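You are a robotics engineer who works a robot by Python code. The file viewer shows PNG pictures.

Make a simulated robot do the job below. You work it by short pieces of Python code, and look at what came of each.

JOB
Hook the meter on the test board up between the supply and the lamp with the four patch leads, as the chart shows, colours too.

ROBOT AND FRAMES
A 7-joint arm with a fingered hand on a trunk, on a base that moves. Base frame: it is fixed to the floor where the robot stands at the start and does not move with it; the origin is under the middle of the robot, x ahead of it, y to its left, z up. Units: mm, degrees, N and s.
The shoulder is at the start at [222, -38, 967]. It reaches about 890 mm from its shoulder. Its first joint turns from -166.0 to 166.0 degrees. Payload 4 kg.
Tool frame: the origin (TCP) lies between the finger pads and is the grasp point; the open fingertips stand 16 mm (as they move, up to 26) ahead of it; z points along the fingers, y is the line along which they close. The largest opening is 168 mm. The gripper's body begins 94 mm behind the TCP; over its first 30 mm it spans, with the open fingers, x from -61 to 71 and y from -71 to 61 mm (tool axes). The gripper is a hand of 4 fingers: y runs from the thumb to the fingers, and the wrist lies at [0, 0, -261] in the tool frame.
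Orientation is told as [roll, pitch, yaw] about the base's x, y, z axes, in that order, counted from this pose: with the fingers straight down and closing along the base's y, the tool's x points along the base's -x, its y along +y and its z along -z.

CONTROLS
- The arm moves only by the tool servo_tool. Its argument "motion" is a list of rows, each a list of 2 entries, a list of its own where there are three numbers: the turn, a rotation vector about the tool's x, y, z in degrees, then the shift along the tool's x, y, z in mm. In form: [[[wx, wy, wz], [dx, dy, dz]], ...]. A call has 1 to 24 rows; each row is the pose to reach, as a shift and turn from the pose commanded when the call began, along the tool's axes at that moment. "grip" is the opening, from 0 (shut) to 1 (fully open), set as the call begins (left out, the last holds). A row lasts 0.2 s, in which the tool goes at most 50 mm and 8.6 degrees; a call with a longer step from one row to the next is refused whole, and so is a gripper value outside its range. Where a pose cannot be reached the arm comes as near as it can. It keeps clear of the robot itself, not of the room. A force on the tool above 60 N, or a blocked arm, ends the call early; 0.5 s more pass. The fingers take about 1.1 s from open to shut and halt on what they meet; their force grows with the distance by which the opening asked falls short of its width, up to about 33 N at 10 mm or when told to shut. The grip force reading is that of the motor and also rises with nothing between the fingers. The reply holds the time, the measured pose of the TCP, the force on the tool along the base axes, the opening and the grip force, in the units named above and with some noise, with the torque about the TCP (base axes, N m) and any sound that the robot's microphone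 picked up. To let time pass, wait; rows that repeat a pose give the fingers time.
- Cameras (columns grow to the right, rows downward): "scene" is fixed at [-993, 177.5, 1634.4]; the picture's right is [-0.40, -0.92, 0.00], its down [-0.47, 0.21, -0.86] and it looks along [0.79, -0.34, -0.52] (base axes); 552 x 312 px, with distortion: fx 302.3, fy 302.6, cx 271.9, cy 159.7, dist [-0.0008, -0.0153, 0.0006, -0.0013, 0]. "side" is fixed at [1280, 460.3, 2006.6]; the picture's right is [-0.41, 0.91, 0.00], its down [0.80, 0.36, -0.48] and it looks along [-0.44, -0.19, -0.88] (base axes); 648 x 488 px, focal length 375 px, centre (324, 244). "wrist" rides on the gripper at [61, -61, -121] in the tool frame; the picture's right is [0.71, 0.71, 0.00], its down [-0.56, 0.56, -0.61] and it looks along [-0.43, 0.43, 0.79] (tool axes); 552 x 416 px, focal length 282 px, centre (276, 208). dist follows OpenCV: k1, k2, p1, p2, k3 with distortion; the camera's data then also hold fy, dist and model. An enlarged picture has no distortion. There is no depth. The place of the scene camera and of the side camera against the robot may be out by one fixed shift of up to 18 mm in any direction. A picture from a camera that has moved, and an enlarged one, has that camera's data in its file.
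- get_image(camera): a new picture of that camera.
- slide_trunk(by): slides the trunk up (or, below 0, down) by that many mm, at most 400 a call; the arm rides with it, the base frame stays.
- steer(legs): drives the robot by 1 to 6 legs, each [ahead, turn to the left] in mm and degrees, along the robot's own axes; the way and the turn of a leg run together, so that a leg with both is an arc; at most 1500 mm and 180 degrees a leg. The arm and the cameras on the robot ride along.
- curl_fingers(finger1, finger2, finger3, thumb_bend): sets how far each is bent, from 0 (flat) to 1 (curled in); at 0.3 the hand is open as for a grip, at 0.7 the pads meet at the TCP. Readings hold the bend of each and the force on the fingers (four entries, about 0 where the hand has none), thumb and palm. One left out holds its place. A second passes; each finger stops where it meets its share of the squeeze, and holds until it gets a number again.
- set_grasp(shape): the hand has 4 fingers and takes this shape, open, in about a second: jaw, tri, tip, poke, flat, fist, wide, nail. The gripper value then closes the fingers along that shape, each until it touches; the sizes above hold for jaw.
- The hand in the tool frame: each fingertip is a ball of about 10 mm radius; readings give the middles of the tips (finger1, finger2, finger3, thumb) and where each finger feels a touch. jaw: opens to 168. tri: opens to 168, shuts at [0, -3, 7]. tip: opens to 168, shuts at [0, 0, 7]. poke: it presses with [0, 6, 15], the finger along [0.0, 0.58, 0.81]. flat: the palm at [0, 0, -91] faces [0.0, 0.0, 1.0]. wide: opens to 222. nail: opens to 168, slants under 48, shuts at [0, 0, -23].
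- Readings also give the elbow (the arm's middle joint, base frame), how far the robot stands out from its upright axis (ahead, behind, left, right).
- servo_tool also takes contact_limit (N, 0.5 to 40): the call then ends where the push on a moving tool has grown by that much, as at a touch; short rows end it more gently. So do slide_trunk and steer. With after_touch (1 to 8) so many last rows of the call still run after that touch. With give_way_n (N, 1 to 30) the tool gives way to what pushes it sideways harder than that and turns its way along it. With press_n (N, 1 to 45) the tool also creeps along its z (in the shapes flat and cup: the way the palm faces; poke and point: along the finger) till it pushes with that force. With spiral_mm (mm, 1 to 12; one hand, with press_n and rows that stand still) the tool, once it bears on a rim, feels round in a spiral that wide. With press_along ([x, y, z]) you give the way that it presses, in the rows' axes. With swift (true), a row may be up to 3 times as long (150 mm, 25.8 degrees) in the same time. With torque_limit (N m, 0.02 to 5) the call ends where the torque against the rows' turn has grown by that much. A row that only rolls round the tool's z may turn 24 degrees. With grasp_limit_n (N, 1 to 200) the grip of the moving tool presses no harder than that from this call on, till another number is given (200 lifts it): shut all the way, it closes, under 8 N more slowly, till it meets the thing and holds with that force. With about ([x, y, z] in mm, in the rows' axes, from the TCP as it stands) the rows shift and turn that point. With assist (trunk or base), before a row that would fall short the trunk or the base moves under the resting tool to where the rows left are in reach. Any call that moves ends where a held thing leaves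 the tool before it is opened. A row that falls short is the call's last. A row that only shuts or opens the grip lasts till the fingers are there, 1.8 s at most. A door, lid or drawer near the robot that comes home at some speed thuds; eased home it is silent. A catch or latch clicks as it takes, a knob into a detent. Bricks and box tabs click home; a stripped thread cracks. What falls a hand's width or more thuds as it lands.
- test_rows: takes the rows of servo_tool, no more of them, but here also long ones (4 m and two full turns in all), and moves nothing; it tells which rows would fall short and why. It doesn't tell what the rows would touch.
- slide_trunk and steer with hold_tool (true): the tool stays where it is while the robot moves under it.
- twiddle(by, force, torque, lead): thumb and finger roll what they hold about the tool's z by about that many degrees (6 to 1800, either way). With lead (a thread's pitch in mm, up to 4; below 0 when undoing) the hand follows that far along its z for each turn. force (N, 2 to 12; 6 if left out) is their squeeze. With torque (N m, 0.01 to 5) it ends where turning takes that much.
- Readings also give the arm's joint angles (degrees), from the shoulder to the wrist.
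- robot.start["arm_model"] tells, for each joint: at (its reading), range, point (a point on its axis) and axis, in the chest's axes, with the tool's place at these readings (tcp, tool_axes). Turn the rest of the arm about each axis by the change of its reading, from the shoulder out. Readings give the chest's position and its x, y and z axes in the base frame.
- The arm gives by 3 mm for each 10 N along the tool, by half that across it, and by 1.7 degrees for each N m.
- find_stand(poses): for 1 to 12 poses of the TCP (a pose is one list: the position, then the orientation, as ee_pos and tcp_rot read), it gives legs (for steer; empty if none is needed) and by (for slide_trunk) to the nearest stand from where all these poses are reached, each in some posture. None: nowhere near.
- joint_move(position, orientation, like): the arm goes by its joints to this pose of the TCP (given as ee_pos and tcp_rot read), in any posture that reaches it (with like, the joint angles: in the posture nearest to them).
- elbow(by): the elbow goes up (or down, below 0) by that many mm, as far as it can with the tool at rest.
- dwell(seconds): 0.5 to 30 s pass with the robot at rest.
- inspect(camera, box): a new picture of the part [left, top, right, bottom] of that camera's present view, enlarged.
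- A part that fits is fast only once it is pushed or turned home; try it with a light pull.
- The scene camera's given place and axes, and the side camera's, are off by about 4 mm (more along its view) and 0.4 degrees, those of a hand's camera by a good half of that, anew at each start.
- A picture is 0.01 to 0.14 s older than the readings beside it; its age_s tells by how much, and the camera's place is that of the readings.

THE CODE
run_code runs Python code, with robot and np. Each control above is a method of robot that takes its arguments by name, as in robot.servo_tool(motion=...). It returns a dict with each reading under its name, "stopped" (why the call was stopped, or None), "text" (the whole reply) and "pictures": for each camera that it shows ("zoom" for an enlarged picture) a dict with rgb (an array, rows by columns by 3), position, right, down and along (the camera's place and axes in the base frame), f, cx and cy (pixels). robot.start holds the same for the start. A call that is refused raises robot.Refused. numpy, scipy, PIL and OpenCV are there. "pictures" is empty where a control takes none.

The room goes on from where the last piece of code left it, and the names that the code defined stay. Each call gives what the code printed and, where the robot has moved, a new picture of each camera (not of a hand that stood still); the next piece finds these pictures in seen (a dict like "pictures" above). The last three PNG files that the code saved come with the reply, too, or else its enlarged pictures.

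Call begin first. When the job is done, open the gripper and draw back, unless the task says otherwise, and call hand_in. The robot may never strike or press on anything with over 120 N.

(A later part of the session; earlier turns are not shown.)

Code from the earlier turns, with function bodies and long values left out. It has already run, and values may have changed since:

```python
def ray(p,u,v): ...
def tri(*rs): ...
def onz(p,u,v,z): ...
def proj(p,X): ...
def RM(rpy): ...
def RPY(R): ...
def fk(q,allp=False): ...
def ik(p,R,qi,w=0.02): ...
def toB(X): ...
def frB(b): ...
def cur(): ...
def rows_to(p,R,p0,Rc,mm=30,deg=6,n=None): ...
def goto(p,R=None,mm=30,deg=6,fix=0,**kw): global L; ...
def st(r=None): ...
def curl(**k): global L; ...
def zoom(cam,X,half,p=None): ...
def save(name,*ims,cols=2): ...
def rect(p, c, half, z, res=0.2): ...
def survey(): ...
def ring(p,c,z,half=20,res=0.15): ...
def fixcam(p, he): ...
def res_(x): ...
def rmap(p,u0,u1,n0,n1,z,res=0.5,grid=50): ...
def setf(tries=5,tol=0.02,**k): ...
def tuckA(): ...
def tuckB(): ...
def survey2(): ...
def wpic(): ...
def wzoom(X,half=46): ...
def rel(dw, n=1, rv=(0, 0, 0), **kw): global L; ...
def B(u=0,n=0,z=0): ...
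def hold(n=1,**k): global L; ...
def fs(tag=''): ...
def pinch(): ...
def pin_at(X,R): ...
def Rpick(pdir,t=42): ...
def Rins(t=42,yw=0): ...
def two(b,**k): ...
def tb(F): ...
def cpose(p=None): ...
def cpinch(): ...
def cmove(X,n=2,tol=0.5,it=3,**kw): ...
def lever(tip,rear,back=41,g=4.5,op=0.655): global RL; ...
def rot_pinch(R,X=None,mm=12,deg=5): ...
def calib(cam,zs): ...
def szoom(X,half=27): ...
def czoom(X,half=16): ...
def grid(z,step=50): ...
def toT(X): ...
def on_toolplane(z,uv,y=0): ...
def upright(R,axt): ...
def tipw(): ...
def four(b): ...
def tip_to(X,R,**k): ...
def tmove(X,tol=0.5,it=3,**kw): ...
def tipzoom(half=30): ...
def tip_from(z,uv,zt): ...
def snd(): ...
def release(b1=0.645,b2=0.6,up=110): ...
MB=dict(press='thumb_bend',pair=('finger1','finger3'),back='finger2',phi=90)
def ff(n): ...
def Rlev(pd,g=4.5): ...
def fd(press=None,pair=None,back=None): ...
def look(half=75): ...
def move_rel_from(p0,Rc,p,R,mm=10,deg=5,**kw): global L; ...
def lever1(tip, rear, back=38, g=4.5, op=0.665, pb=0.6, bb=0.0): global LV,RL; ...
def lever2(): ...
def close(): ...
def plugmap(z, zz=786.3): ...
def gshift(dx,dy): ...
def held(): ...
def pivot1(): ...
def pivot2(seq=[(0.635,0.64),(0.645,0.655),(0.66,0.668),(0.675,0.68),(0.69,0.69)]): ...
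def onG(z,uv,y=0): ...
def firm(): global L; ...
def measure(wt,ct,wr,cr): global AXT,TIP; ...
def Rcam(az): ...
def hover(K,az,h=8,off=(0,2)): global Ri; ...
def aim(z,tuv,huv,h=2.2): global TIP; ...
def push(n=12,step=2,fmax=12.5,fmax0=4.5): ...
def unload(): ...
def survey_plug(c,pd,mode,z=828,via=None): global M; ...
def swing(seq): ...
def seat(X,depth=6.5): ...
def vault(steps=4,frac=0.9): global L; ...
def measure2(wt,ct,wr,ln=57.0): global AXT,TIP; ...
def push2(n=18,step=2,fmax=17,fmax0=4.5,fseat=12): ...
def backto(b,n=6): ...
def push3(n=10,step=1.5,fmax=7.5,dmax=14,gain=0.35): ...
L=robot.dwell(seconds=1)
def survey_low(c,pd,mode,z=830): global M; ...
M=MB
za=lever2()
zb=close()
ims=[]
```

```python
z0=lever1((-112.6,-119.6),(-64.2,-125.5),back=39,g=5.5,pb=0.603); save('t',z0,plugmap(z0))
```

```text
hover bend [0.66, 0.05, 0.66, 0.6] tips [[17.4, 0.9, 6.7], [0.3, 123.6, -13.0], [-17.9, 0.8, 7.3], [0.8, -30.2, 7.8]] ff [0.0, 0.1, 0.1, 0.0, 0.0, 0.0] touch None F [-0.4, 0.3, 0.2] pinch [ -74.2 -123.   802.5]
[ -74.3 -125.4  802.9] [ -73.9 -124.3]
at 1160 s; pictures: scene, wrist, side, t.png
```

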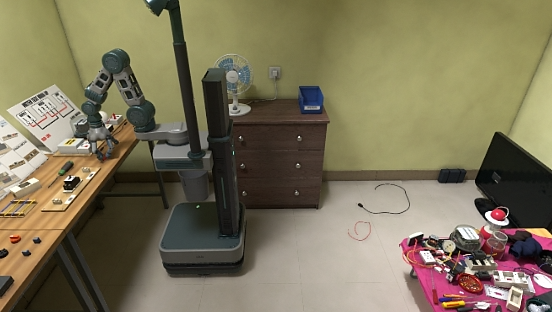

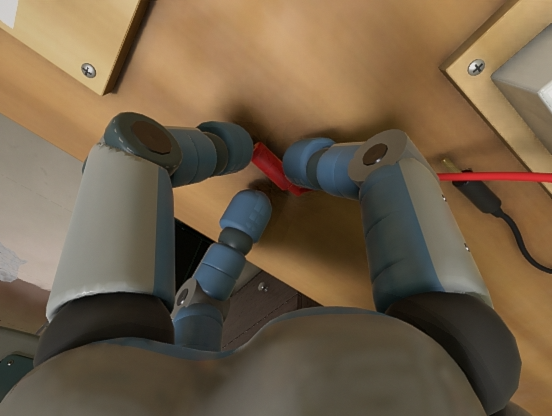

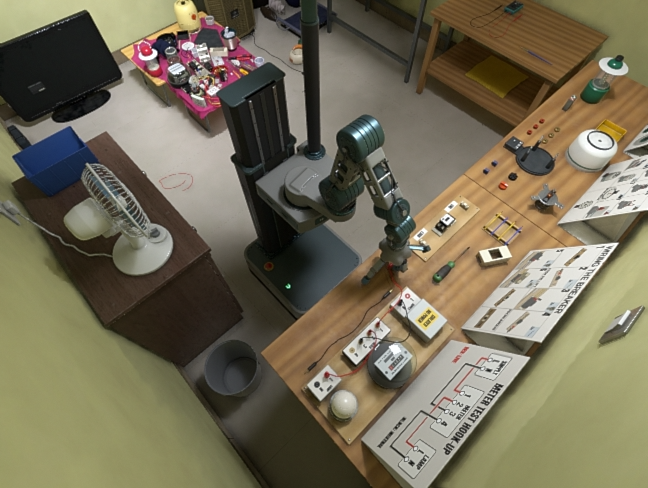

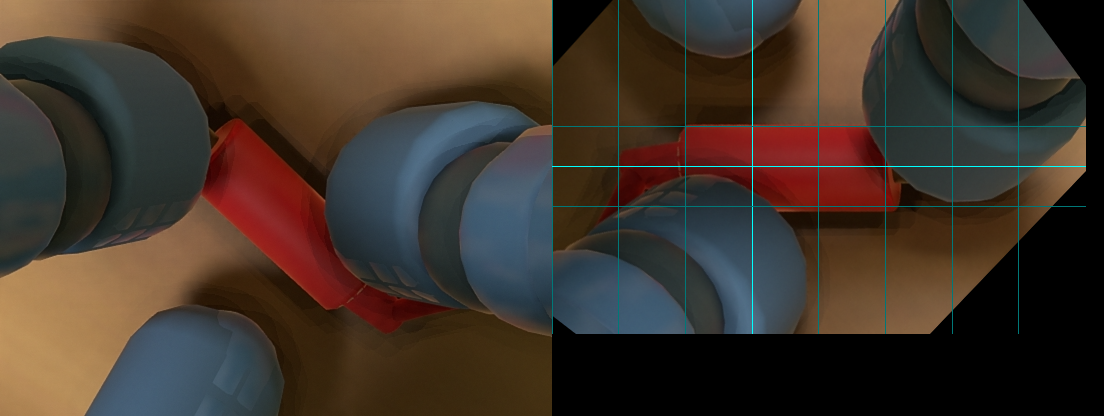

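```python
gshift(0.3,0.0);za=lever2();zb=close();rel(B(0,0,12),4);fs('lift')
curl(**fd(pair=0.70));fs('pair')
save('t',za,zb,look(70),czoom(pinch(),12),cols=2)
```

```text
low bend [0.66, 0.05, 0.66, 0.6] tips [[17.4, 0.9, 6.7], [0.3, 123.6, -13.0], [-17.9, 0.8, 7.3], [0.8, -30.2, 7.8]] ff [0.0, 0.1, 0.0, 0.1, 0.2, 0.0] touch None F [0.0, -0.6, 0.5] pinch [ -75.3 -122.9  795.2]
down bend [0.66, 0.05, 0.66, 0.6] tips [[17.4, 0.9, 6.7], [0.3, 123.6, -13.0], [-17.9, 0.8, 7.3], [-0.1, -30.5, 6.7]] ff [0.5, 0.0, 1.7, 0.0, 0.0, 0.1] touch [[19.3, 6.3, 18.4], None, [-18.3, 5.9, 17.5], None] F [-0.3, -0.6, 2.0] pinch [ -75.2 -123.3  790.6]
[ -76.2 -124.7  791. ]
0.678 bend [0.67, 0.05, 0.67, 0.6] tips [[16.2, -0.1, 6.3], [0.3, 123.6, -13.0], [-15.2, -0.2, 6.0], [-0.1, -30.5, 6.7]] ff [1.0, 0.0, 0.5, 0.1, 0.2, 0.0] touch [[16.0, 6.1, 17.1], None, [-12.8, 5.0, 14.9], None] F [-0.2, -0.61, 2.82] pinch [ -74.5 -123.2  791.3]
0.695 bend [0.67, 0.05, 0.68, 0.6] tips [[15.0, 0.0, 6.8], [0.3, 123.6, -13.0], [-13.7, 0.1, 6.2], [-0.1, -30.5, 6.7]] ff [3.2, 0.0, 3.8, 0.1, 0.0, 0.1] touch [[11.9, 2.9, 14.5], None, [-11.6, 3.9, 15.1], None] F [-0.34, -0.21, 3.22] pinch [ -74.7 -122.5  792.1]
up3 bend [0.67, 0.05, 0.69, 0.6] tips [[14.3, -0.5, 9.2], [0.3, 123.6, -13.0], [-12.3, -0.4, 6.8], [-0.1, -30.5, 6.7]] ff [2.6, 0.1, 2.5, 0.0, 0.1, 0.0] touch [[7.2, 0.1, 9.4], None, [-5.3, 1.2, 9.1], None] F [0.1, -0.4, -0.7] pinch [ -74.9 -122.5  793.9]
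lift bend [0.67, 0.05, 0.68, 0.6] tips [[14.1, -0.2, 8.7], [0.3, 123.6, -13.0], [-13.2, 0.3, 6.6], [-0.1, -30.5, 6.7]] ff [3.0, 0.0, 3.0, 0.1, 0.0, 0.0] touch [[7.1, 0.0, 10.4], None, [-4.5, 0.9, 8.8], None] F [-0.4, 0.6, -0.1] pinch [ -75.6 -123.7  804.4]
pair bend [0.68, 0.05, 0.67, 0.6] tips [[12.9, -0.6, 7.8], [0.3, 123.6, -13.0], [-14.3, 0.3, 9.2], [-0.1, -30.5, 6.7]] ff [3.9, 0.0, 3.7, 0.1, 0.1, 0.0] touch [[5.9, -0.1, 9.1], None, [-5.9, -0.1, 9.2], None] F [0.01, 0.21, -0.12] pinch [ -75.6 -123.6  804.2]
at 1172 s; pictures: scene, wrist, side, t.png
```

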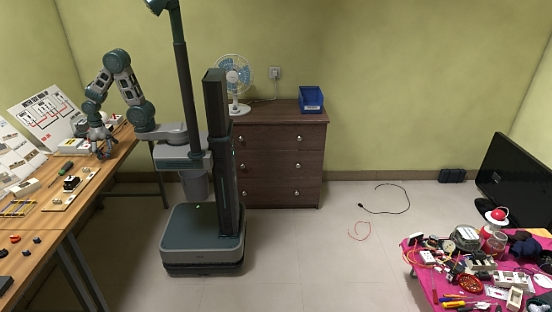

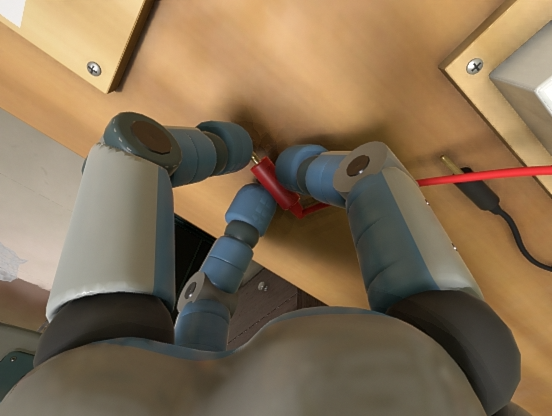

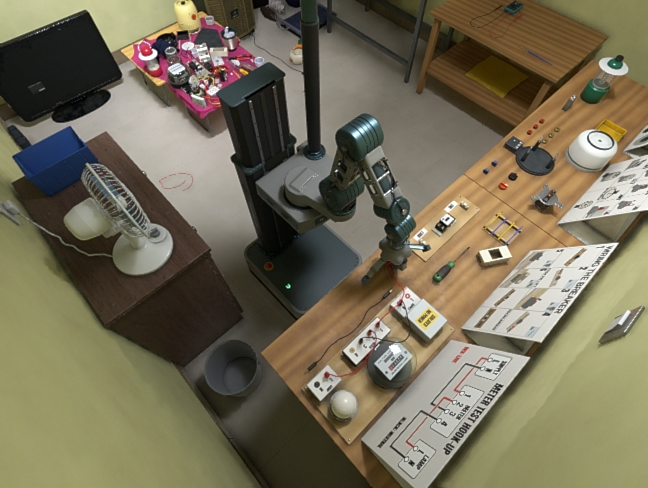

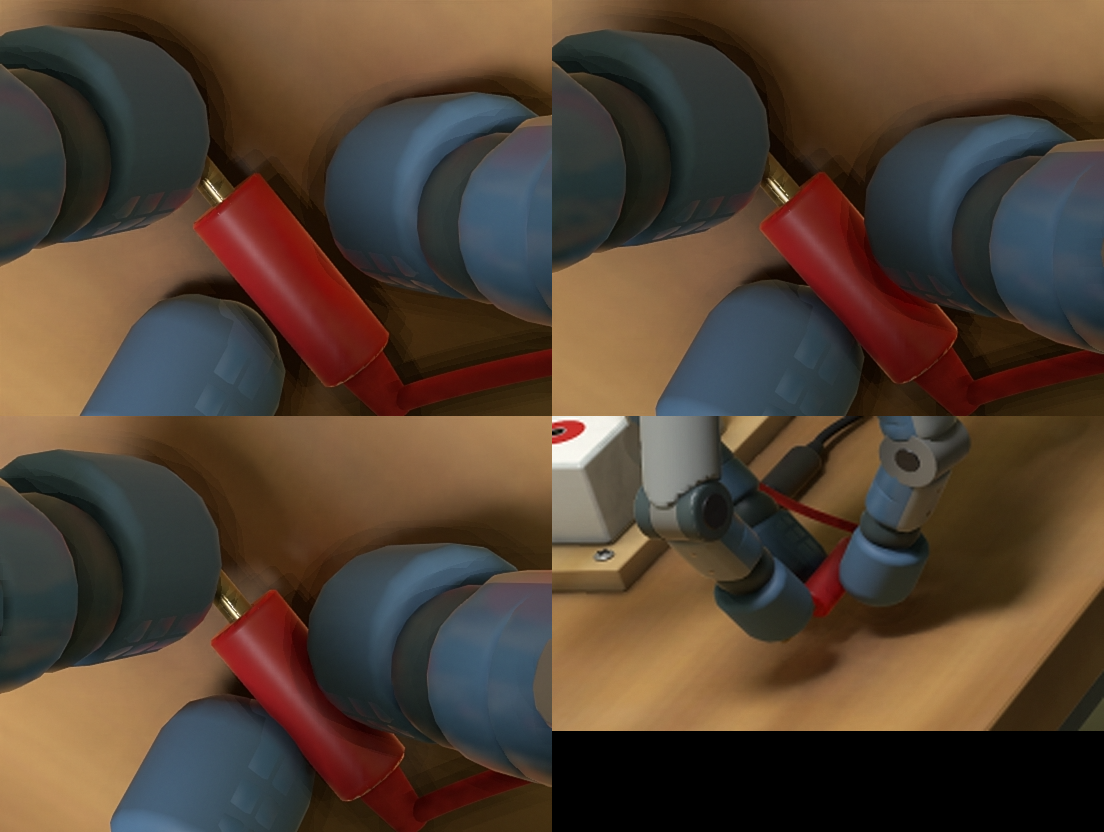

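```python
rot_pinch(Rlev(182,0),frB([-72,-120,809]));fs();ims=[]
def pmin(): return min(ff(M['pair'][0]),ff(M['pair'][1]))
for i in range(8):
    curl(**fd(back=0.55));fs(i)
    if pmin()<3.0 or L['bend'][1]>0.53:break
ims.append(look(70))
save('t',*ims[-5:],czoom(pinch(),16),cols=2)
```

```text
bend [0.68, 0.05, 0.67, 0.6] tips [[12.9, -0.6, 7.8], [0.3, 123.6, -13.0], [-14.3, 0.3, 9.2], [-0.1, -30.5, 6.7]] ff [3.8, 0.1, 3.8, 0.1, 0.0, 0.0] touch [[6.1, -0.2, 9.0], None, [-6.1, 0.9, 9.1], None] F [0.2, -0.1, -0.3] pinch [ -70.6 -119.1  810.4]
0 bend [0.67, 0.19, 0.67, 0.6] tips [[13.0, -0.1, 9.2], [-0.1, 107.1, -1.5], [-13.0, 0.0, 9.2], [-0.1, -30.5, 6.7]] ff [3.5, 0.0, 3.6, 0.0, 0.1, 0.0] touch [[6.6, -0.4, 10.8], None, [-5.6, -0.4, 9.7], None] F [-0.07, 0.16, 0.08] pinch [ -70.4 -119.   810.4]
1 bend [0.67, 0.33, 0.67, 0.6] tips [[13.0, -0.1, 9.2], [0.4, 87.9, 8.1], [-13.0, 0.0, 9.2], [-0.1, -30.5, 6.7]] ff [3.6, 0.1, 3.6, 0.0, 0.0, 0.0] touch [[5.7, 0.1, 10.1], None, [-6.4, 0.5, 9.4], None] F [-0.12, -0.18, -0.31] pinch [ -70.4 -119.   810.4]
2 bend [0.67, 0.39, 0.67, 0.6] tips [[13.0, -0.1, 9.2], [-0.1, 73.8, 12.6], [-13.0, 0.0, 9.2], [-0.1, -30.5, 6.7]] ff [3.6, 0.0, 3.6, 0.0, 0.1, 0.0] touch [[6.6, -0.5, 9.5], None, [-5.5, -0.1, 10.1], None] F [0.22, -0.15, -0.18] pinch [ -70.4 -119.   810.4]
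3 bend [0.67, 0.42, 0.67, 0.6] tips [[13.0, -0.1, 9.2], [-0.4, 67.7, 12.0], [-13.0, 0.0, 9.2], [-0.1, -30.5, 6.7]] ff [3.6, 0.1, 3.5, 0.0, 0.0, 0.0] touch [[5.5, -0.5, 9.7], None, [-6.0, 0.0, 10.3], None] F [-0.02, -0.16, -0.21] pinch [ -70.4 -119.1  810.4]
4 bend [0.67, 0.45, 0.67, 0.6] tips [[13.0, -0.1, 9.2], [0.1, 61.5, 12.3], [-13.0, 0.0, 9.2], [-0.1, -30.5, 6.7]] ff [3.6, 0.0, 3.7, 0.1, 0.0, 0.0] touch [[5.8, -0.1, 10.1], None, [-6.0, 0.3, 10.3], None] F [-0.12, -0.02, -0.04] pinch [ -70.4 -119.1  810.4]
5 bend [0.67, 0.46, 0.67, 0.6] tips [[13.0, -0.1, 9.2], [0.8, 57.7, 12.9], [-13.0, 0.0, 9.2], [-0.1, -30.5, 6.7]] ff [3.6, 0.0, 3.6, 0.0, 0.1, 0.0] touch [[5.7, 0.2, 10.5], None, [-5.9, 0.1, 9.9], None] F [0.03, 0.12, -0.26] pinch [ -70.4 -119.   810.4]
6 bend [0.67, 0.48, 0.67, 0.6] tips [[13.0, -0.1, 9.2], [0.1, 54.3, 12.2], [-13.0, 0.0, 9.2], [-0.1, -30.5, 6.7]] ff [3.5, 0.1, 3.5, 0.0, 0.1, 0.1] touch [[6.0, -0.5, 10.0], None, [-6.6, 0.2, 10.1], None] F [0.04, 0.08, -0.38] pinch [ -70.4 -119.1  810.4]
7 bend [0.67, 0.5, 0.67, 0.6] tips [[13.0, -0.1, 9.2], [0.5, 50.3, 10.0], [-13.0, 0.0, 9.2], [-0.1, -30.5, 6.7]] ff [3.6, 0.0, 3.5, 0.0, 0.1, 0.1] touch [[5.6, -0.3, 10.1], None, [-6.6, -0.3, 10.5], None] F [-0.04, -0.07, -0.19] pinch [ -70.4 -119.   810.4]
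at 1180 s; pictures: scene, wrist, side, t.png
```

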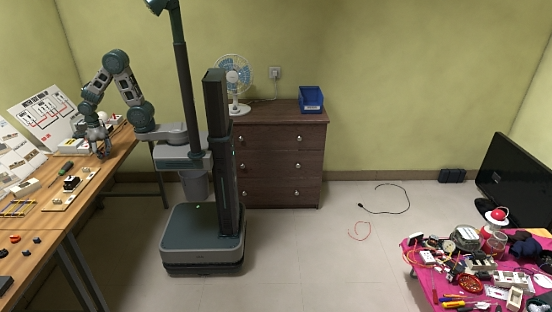

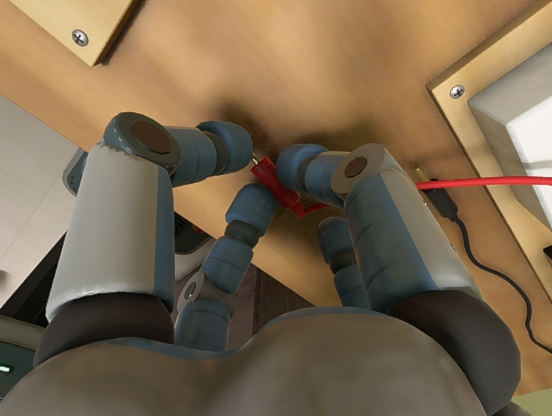

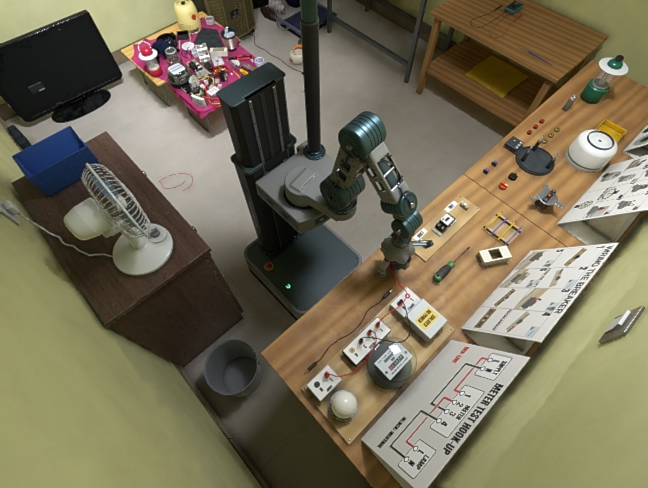

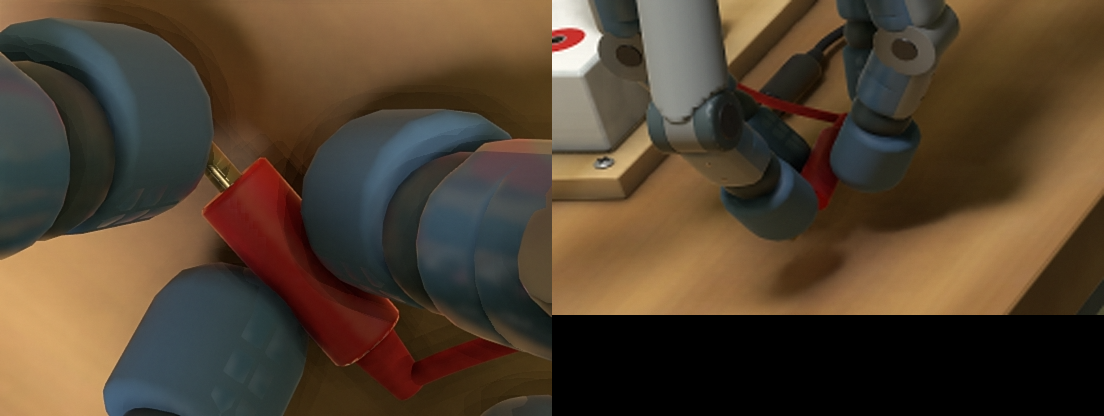

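```python
rel(B(0,0,3),1);ims=[]
for b in (0.62,0.635,0.645):
    curl(**fd(press=b,back=0.555));fs(b);ims.append(look(70))
    if pmin()<3.0: break
save('t',*ims[-5:],czoom(pinch(),12),cols=2)
```

```text
0.62 bend [0.67, 0.53, 0.67, 0.62] tips [[13.0, -0.1, 9.2], [-0.3, 44.9, 8.7], [-13.0, 0.0, 9.2], [-0.5, -27.4, 7.1]] ff [3.5, 0.0, 3.6, 0.0, 0.1, 0.0] touch [[5.7, 0.0, 10.0], None, [-6.6, -0.4, 10.3], None] F [-0.12, -0.05, -0.01] pinch [ -71.3 -119.8  813.4]
0.635 bend [0.67, 0.55, 0.67, 0.62] tips [[13.0, -0.1, 9.2], [-0.8, 41.7, 6.4], [-13.0, 0.0, 9.2], [0.4, -24.3, 6.0]] ff [3.5, 0.1, 3.6, 0.0, 0.5, 0.0] touch [[6.2, 0.9, 9.5], None, [-5.7, -0.2, 9.5], [-0.6, -17.5, 10.9]] F [-0.28, -0.03, -0.2] pinch [ -71.3 -119.8  813.4]
0.645 bend [0.7, 0.55, 0.7, 0.64] tips [[8.9, -0.3, 6.4], [-0.8, 41.7, 6.4], [-8.8, 0.0, 5.2], [0.4, -20.9, 6.8]] ff [0.1, 0.0, 0.0, 0.1, 0.1, 0.1] touch None F [0.05, -0.01, -0.16] pinch [ -71.3 -119.8  813.5]
at 1184 s; pictures: scene, wrist, side, t.png
```

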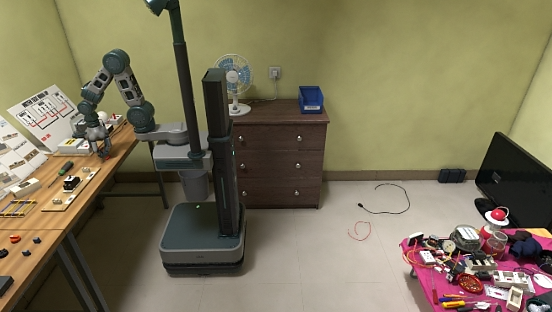

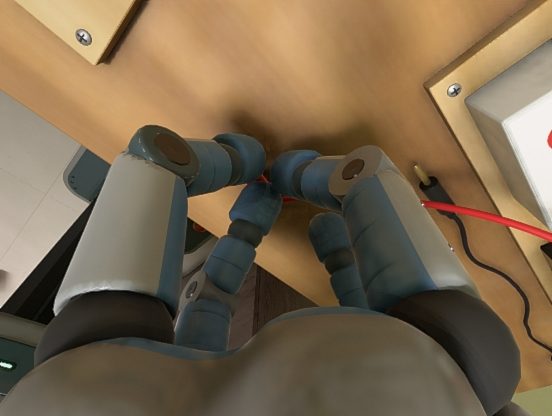

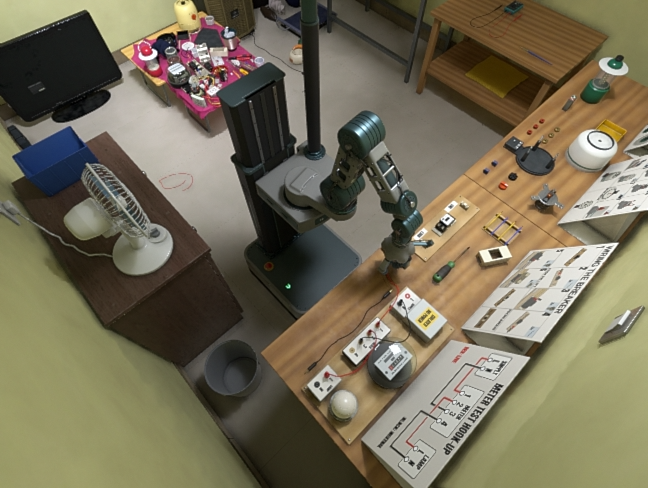

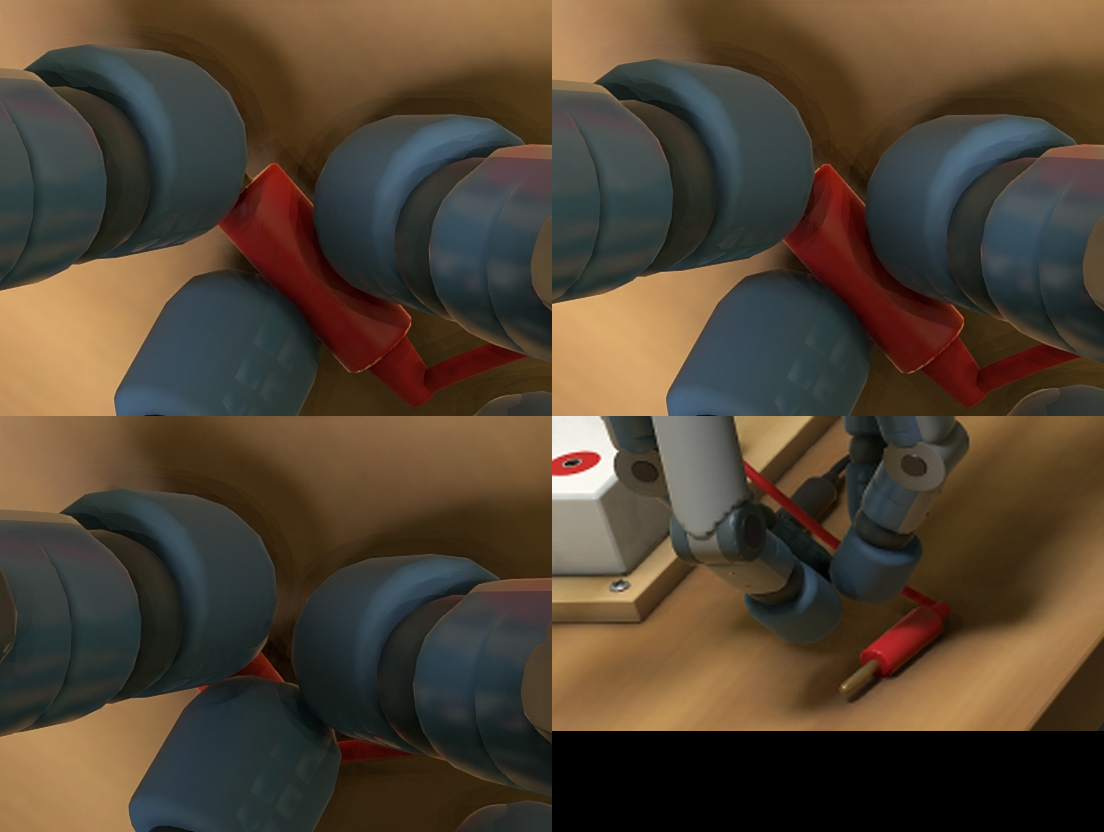

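```python
hold(1,grasp_limit_n=200);rel(B(0,0,22),4);setf(**fd(0.5,0.5,0.0),tol=0.05);fs()
z1=survey_low((-62,-145),165,MB)
```

```text
bend [0.5, 0.05, 0.5, 0.5] tips [[51.2, 0.3, 7.1], [0.2, 123.7, -13.2], [-50.6, 0.1, 7.8], [-0.8, -51.3, 7.9]] ff [0.0, 0.0, 0.1, 0.0, 0.1, 0.0] touch None F [-0.13, 0.01, -0.21] pinch [ -72.  -119.4  835.7]
B [ -61.4 -144.2  835.8] rot [-5.0, -0.3, -127.7] F [0.1, -0.8, 0.0] q [-14.6, 24.3, -4.8, 146.4, -6.2, 38.0, 99.4]
at 1191 s; pictures: scene, wrist, side, t.png
```

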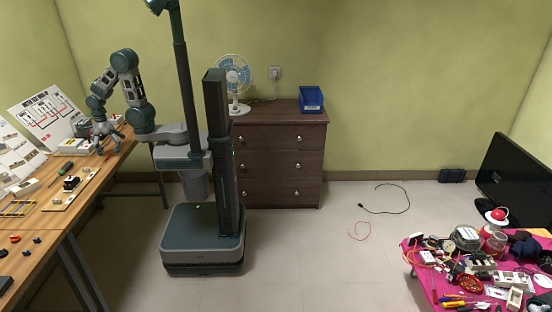

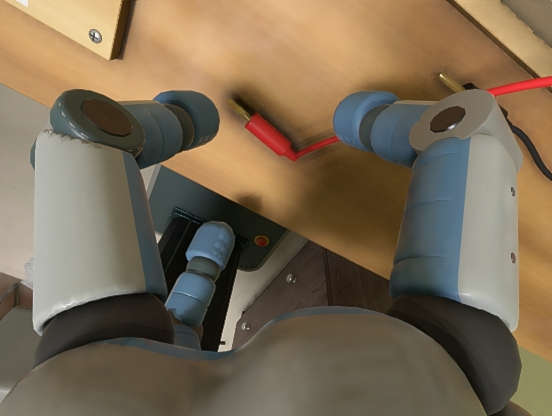

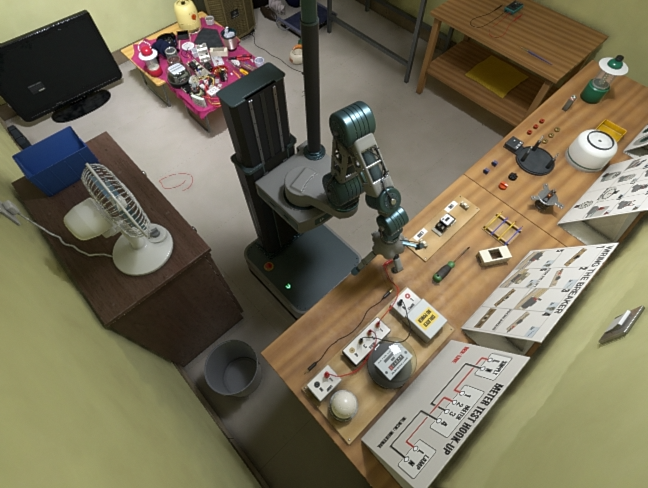

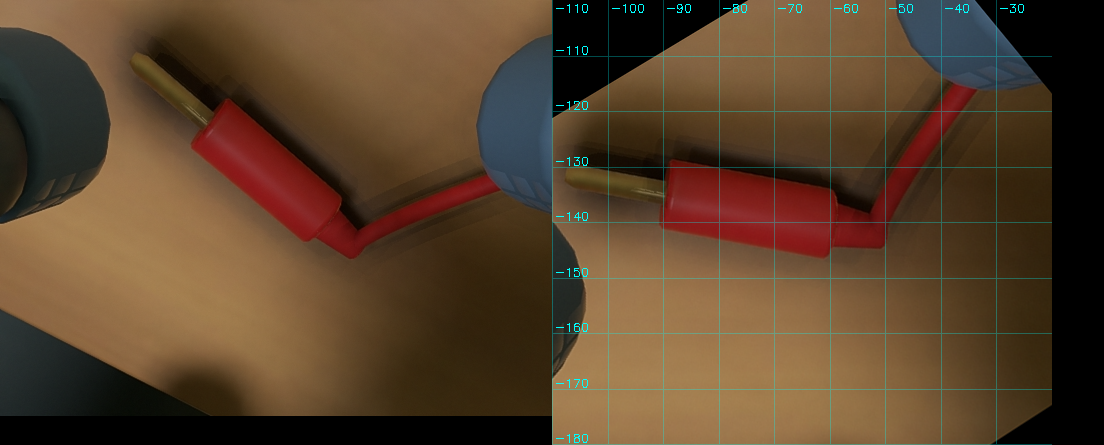

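```python
z0=lever1((-107.6,-131.5),(-59.8,-140),back=39,g=5.5,pb=0.598); save('t',z0,plugmap(z0))
```

```text
hover bend [0.66, 0.0, 0.66, 0.59] tips [[17.5, -0.5, 6.8], [-0.2, 126.4, -14.5], [-17.6, -0.6, 6.8], [-0.3, -32.9, 6.6]] ff [0.0, 0.0, 0.0, 0.0, 0.0, 0.1] touch None F [1.0, -0.4, -0.3] pinch [ -68.9 -138.1  803.5]
[ -69.4 -141.2  803. ] [ -69.2 -138.3]
at 1194 s; pictures: scene, wrist, side, t.png
```

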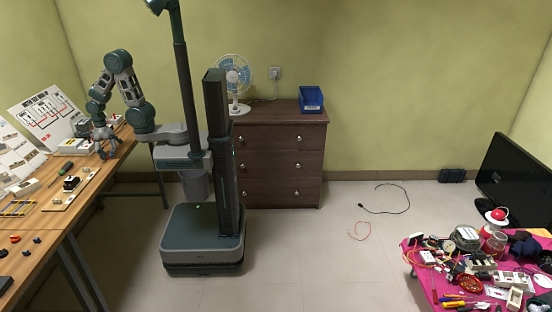

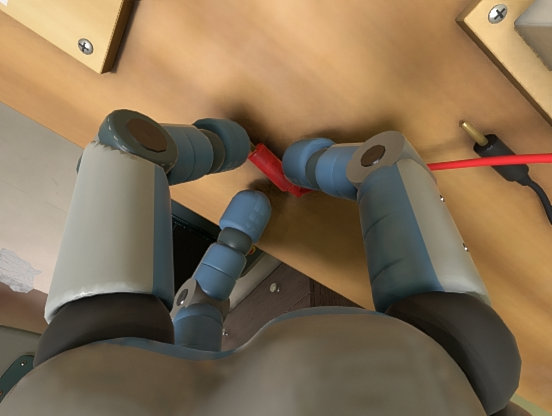

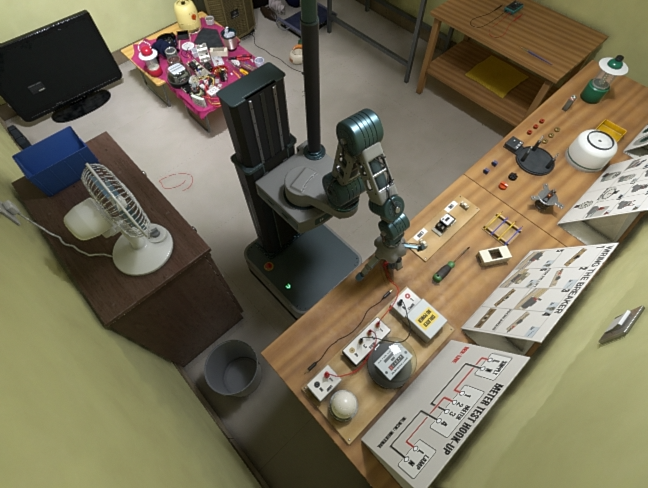

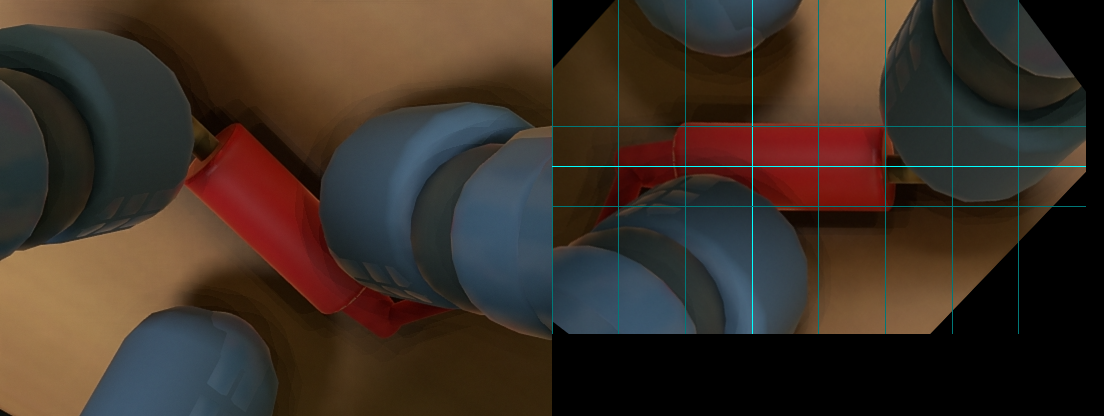

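```python
curl(**fd(press=0.601));gshift(-0.4,0.0);za=lever2();zb=close();rel(B(0,0,12),4);fs('lift')
curl(**fd(pair=0.70));fs('pair')
save('t',za,zb,look(70),czoom(pinch(),12),cols=2)
```

```text
low bend [0.66, 0.0, 0.66, 0.6] tips [[17.5, -0.5, 6.8], [-0.2, 126.4, -14.5], [-17.6, -0.6, 6.8], [0.1, -31.0, 7.1]] ff [0.0, 0.0, 0.0, 0.1, 0.2, 0.0] touch None F [0.4, -0.2, -0.6] pinch [ -69.4 -136.4  793.2]
down bend [0.66, 0.0, 0.66, 0.6] tips [[17.5, -0.5, 6.8], [-0.2, 126.4, -14.5], [-17.6, -0.6, 6.8], [0.1, -28.9, 6.0]] ff [0.0, 0.0, 0.5, 0.0, 3.1, 0.0] touch [None, None, [-18.8, 6.4, 18.4], [0.7, -31.3, 17.3]] F [0.8, -0.4, 4.0] pinch [ -69.2 -137.9  792.8]
[ -68.6 -138.4  792.6]
0.678 bend [0.67, 0.0, 0.67, 0.59] tips [[16.3, 0.2, 5.9], [-0.3, 127.2, -15.2], [-16.0, 0.2, 6.3], [0.6, -32.0, 5.8]] ff [0.0, 0.1, 0.6, 0.0, 0.2, 0.1] touch [None, None, [-16.0, 5.1, 16.8], None] F [-0.98, 0.49, 3.26] pinch [ -68.  -138.1  789.8]
0.695 bend [0.68, 0.0, 0.67, 0.6] tips [[12.8, 0.4, 7.7], [-0.3, 127.2, -15.2], [-15.4, 0.1, 8.6], [-0.1, -30.8, 7.1]] ff [3.0, 0.0, 5.3, 0.0, 0.0, 0.0] touch [[8.8, 2.7, 12.5], None, [-12.5, 4.2, 15.8], None] F [0.15, -0.19, 3.06] pinch [ -67.8 -137.2  793.2]
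up3 bend [0.69, 0.0, 0.67, 0.6] tips [[11.5, 0.3, 6.7], [-0.3, 127.2, -15.2], [-14.8, -0.1, 8.7], [-0.1, -30.8, 7.1]] ff [2.5, 0.1, 2.3, 0.1, 0.0, 0.0] touch [[4.2, 0.1, 8.3], None, [-6.3, 0.7, 9.0], None] F [-0.5, -0.3, 0.3] pinch [ -68.1 -138.2  794.4]
lift bend [0.69, 0.0, 0.66, 0.6] tips [[10.9, -0.5, 5.9], [-0.3, 127.2, -15.2], [-16.5, 0.0, 8.9], [-0.1, -30.8, 7.1]] ff [2.1, 0.1, 2.1, 0.1, 0.0, 0.0] touch [[4.1, 0.7, 7.9], None, [-8.0, 0.8, 10.2], None] F [0.2, 0.0, -0.6] pinch [ -68.5 -138.   805. ]
pair bend [0.68, 0.0, 0.67, 0.6] tips [[13.1, 0.0, 8.4], [-0.3, 127.2, -15.2], [-13.4, -0.2, 9.4], [-0.1, -30.8, 7.1]] ff [3.5, 0.0, 3.4, 0.0, 0.0, 0.0] touch [[5.2, -0.4, 9.3], None, [-6.8, -0.1, 8.1], None] F [0.09, -0.43, 0.07] pinch [ -68.5 -138.1  804.9]
at 1208 s; pictures: scene, wrist, side, t.png
```

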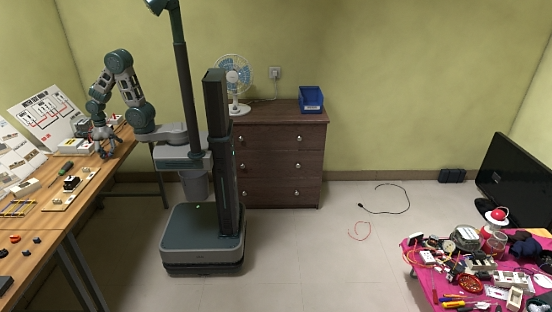

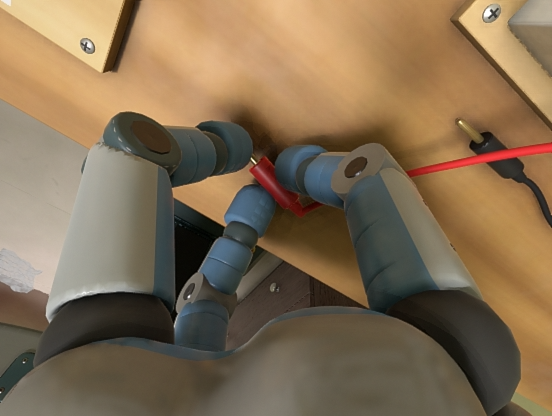

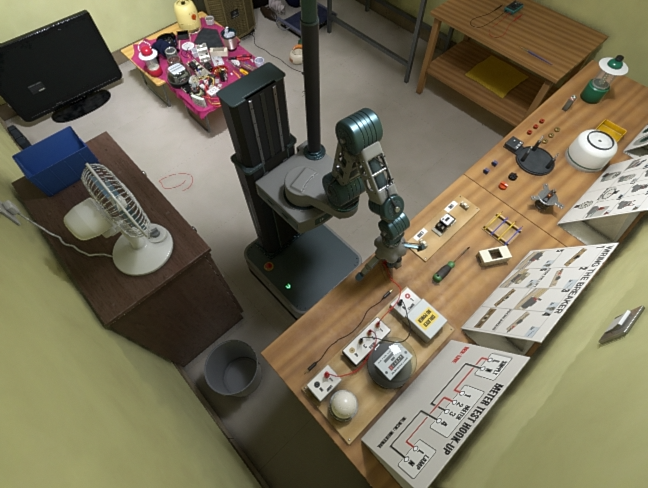

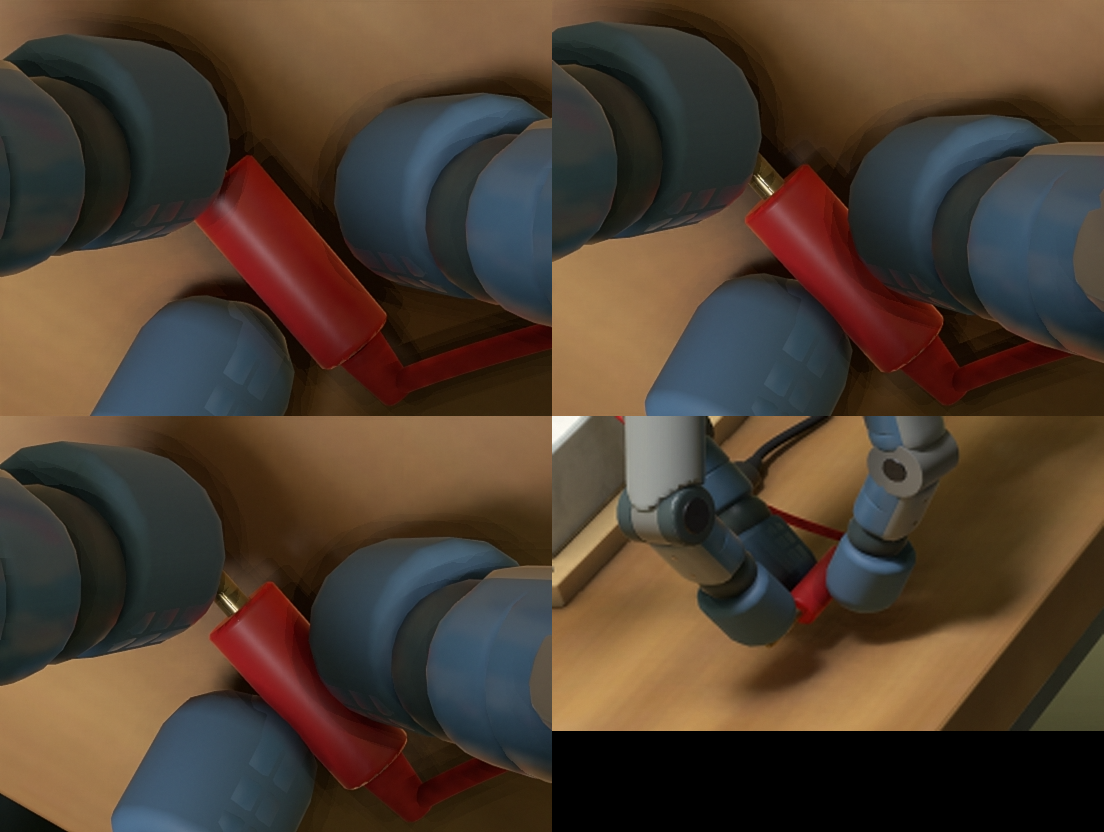

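```python
rot_pinch(Rlev(184,0),frB([-68,-120,811]));fs();ims=[]
for i in range(14):
    curl(**fd(back=0.56));print(i,L['bend'],L['finger forces'],L['fingertips'][1])
    if pmin()<3.0 or L['bend'][1]>0.545:break
ims.append(look(70))
if pmin()>=3.0:
    curl(**fd(press=0.62));fs();ims.append(look(70))
save('t',*ims[-5:],czoom(pinch(),12),cols=2)
```

```text
bend [0.68, 0.0, 0.67, 0.6] tips [[12.2, 0.6, 7.2], [0.1, 127.2, -15.7], [-13.4, -0.2, 9.4], [-0.1, -30.8, 7.1]] ff [3.5, 0.1, 3.5, 0.1, 0.0, 0.1] touch [[5.4, -0.2, 10.0], None, [-6.9, 0.5, 9.3], None] F [1.6, 1.0, -1.3] pinch [ -69.4 -118.3  811.5]
0 [0.68, 0.18, 0.67, 0.6] [3.5, 0.1, 3.5, 0.0, 0.1, 0.0] [0.0, 109.6, -1.4]
1 [0.68, 0.31, 0.67, 0.6] [3.5, 0.0, 3.6, 0.1, 0.0, 0.0] [0.3, 90.2, 8.2]
2 [0.68, 0.38, 0.67, 0.6] [3.5, 0.1, 3.5, 0.0, 0.0, 0.1] [0.1, 75.1, 11.1]
3 [0.68, 0.43, 0.67, 0.6] [3.5, 0.1, 3.4, 0.1, 0.0, 0.1] [0.5, 64.1, 14.1]
4 [0.68, 0.46, 0.67, 0.6] [3.6, 0.0, 3.5, 0.0, 0.1, 0.1] [-0.3, 59.2, 13.3]
5 [0.68, 0.48, 0.67, 0.6] [3.5, 0.0, 3.5, 0.1, 0.0, 0.1] [0.2, 54.3, 13.4]
6 [0.68, 0.51, 0.67, 0.6] [3.5, 0.0, 3.5, 0.1, 0.1, 0.1] [0.2, 49.2, 11.5]
7 [0.68, 0.53, 0.67, 0.6] [3.5, 0.0, 3.5, 0.1, 0.0, 0.0] [0.3, 44.3, 8.4]
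8 [0.68, 0.56, 0.67, 0.6] [3.6, 0.0, 3.5, 0.0, 0.1, 0.0] [0.3, 40.0, 7.0]
 bend [0.68, 0.56, 0.67, 0.62] tips [[13.4, -0.2, 8.5], [0.6, 38.6, 7.0], [-13.4, -0.2, 9.4], [-0.6, -26.4, 7.3]] ff [3.6, 0.0, 3.5, 0.0, 0.0, 0.1] touch [[4.3, 0.7, 8.8], None, [-7.6, -0.1, 9.8], None] F [0.07, -0.25, -0.16] pinch [ -69.2 -118.7  811.4]
at 1218 s; pictures: scene, wrist, side, t.png
```

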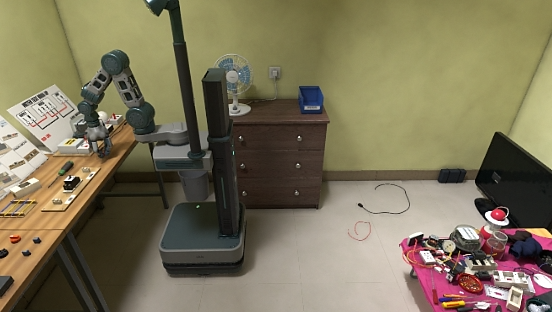

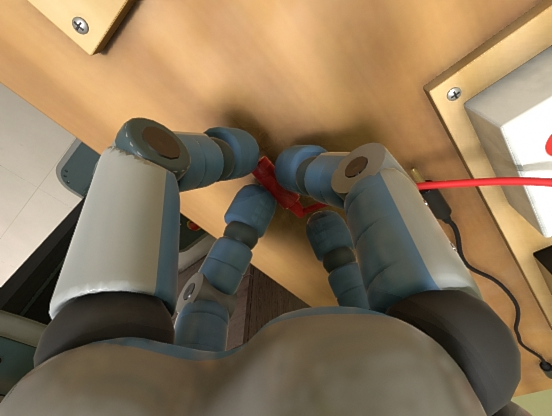

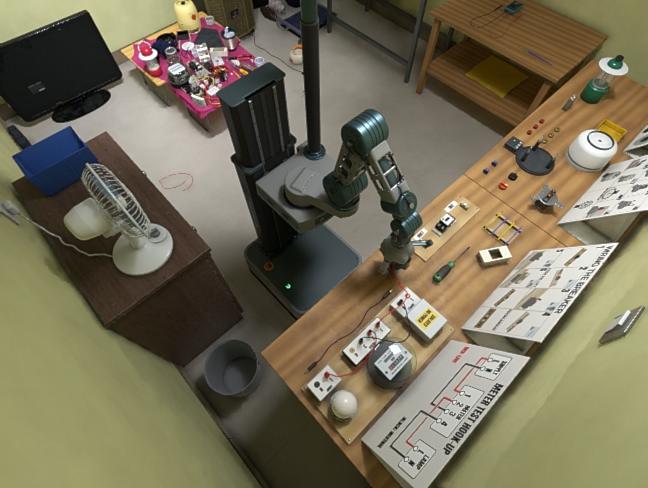

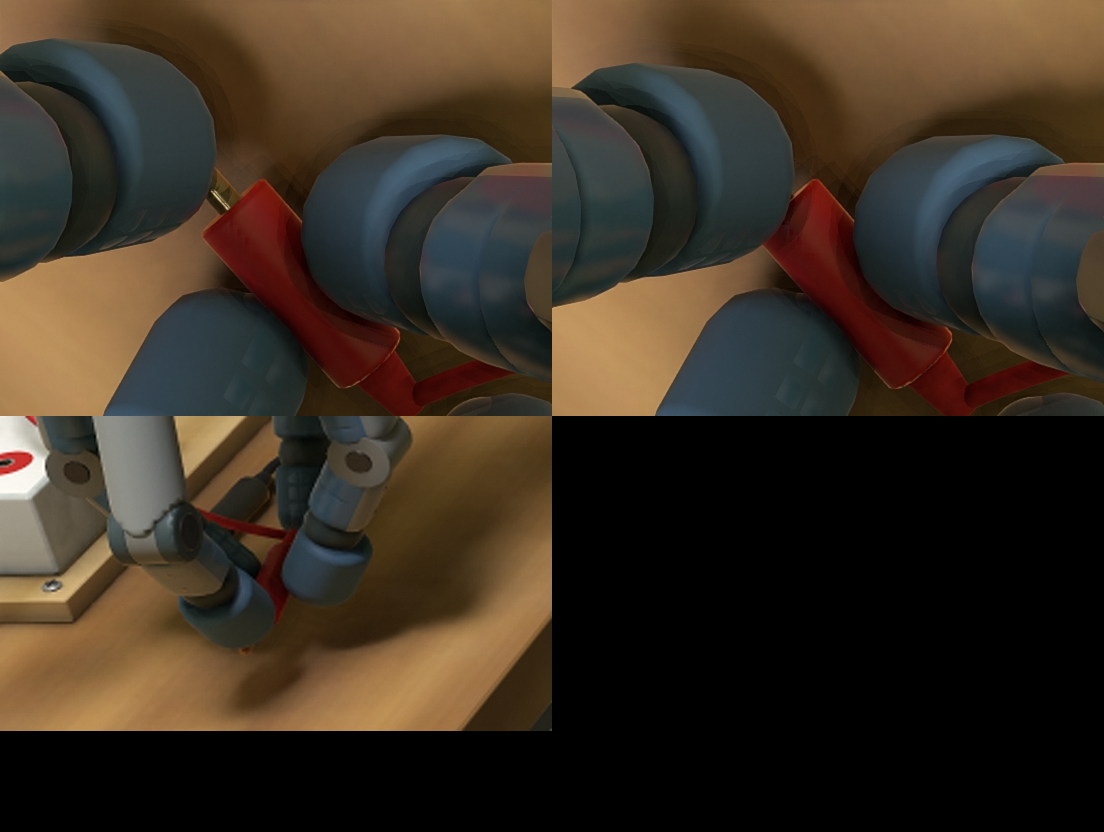

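```python
rel(B(0,0,3),1);ims=[]
def backstep(b,n=3):
    for i in range(n):
        curl(**fd(back=b))
        if L['bend'][1]>b-0.012 or pmin()<2.5 or ff(M['back'])>1.2: break
    fs(b);ims.append(look(70))
for b in (0.585,0.60,0.612):
    backstep(b)
    if pmin()<2.5 or ff(M['back'])>1.2: break
save('t',*ims[-5:],czoom(pinch(),12),cols=2)
```

```text
0.585 bend [0.68, 0.58, 0.67, 0.62] tips [[13.4, -0.2, 8.5], [0.0, 35.3, 7.5], [-13.4, -0.2, 9.4], [-0.6, -26.4, 7.3]] ff [3.5, 0.1, 3.5, 0.0, 0.1, 0.1] touch [[4.9, 0.3, 9.2], None, [-7.5, 0.3, 9.2], None] F [-0.22, 0.11, -0.3] pinch [ -68.8 -118.3  813.8]
0.6 bend [0.68, 0.6, 0.67, 0.62] tips [[13.4, -0.2, 8.5], [0.2, 31.3, 7.2], [-13.4, -0.2, 9.4], [-0.6, -26.4, 7.3]] ff [3.4, 2.1, 3.5, 0.0, 0.1, 0.1] touch [[5.1, 0.1, 9.2], [0.1, 22.6, 7.2], [-7.1, 0.5, 9.3], None] F [-0.18, -0.18, 0.13] pinch [ -68.8 -118.3  813.8]
at 1221 s; pictures: scene, wrist, side, t.png
```

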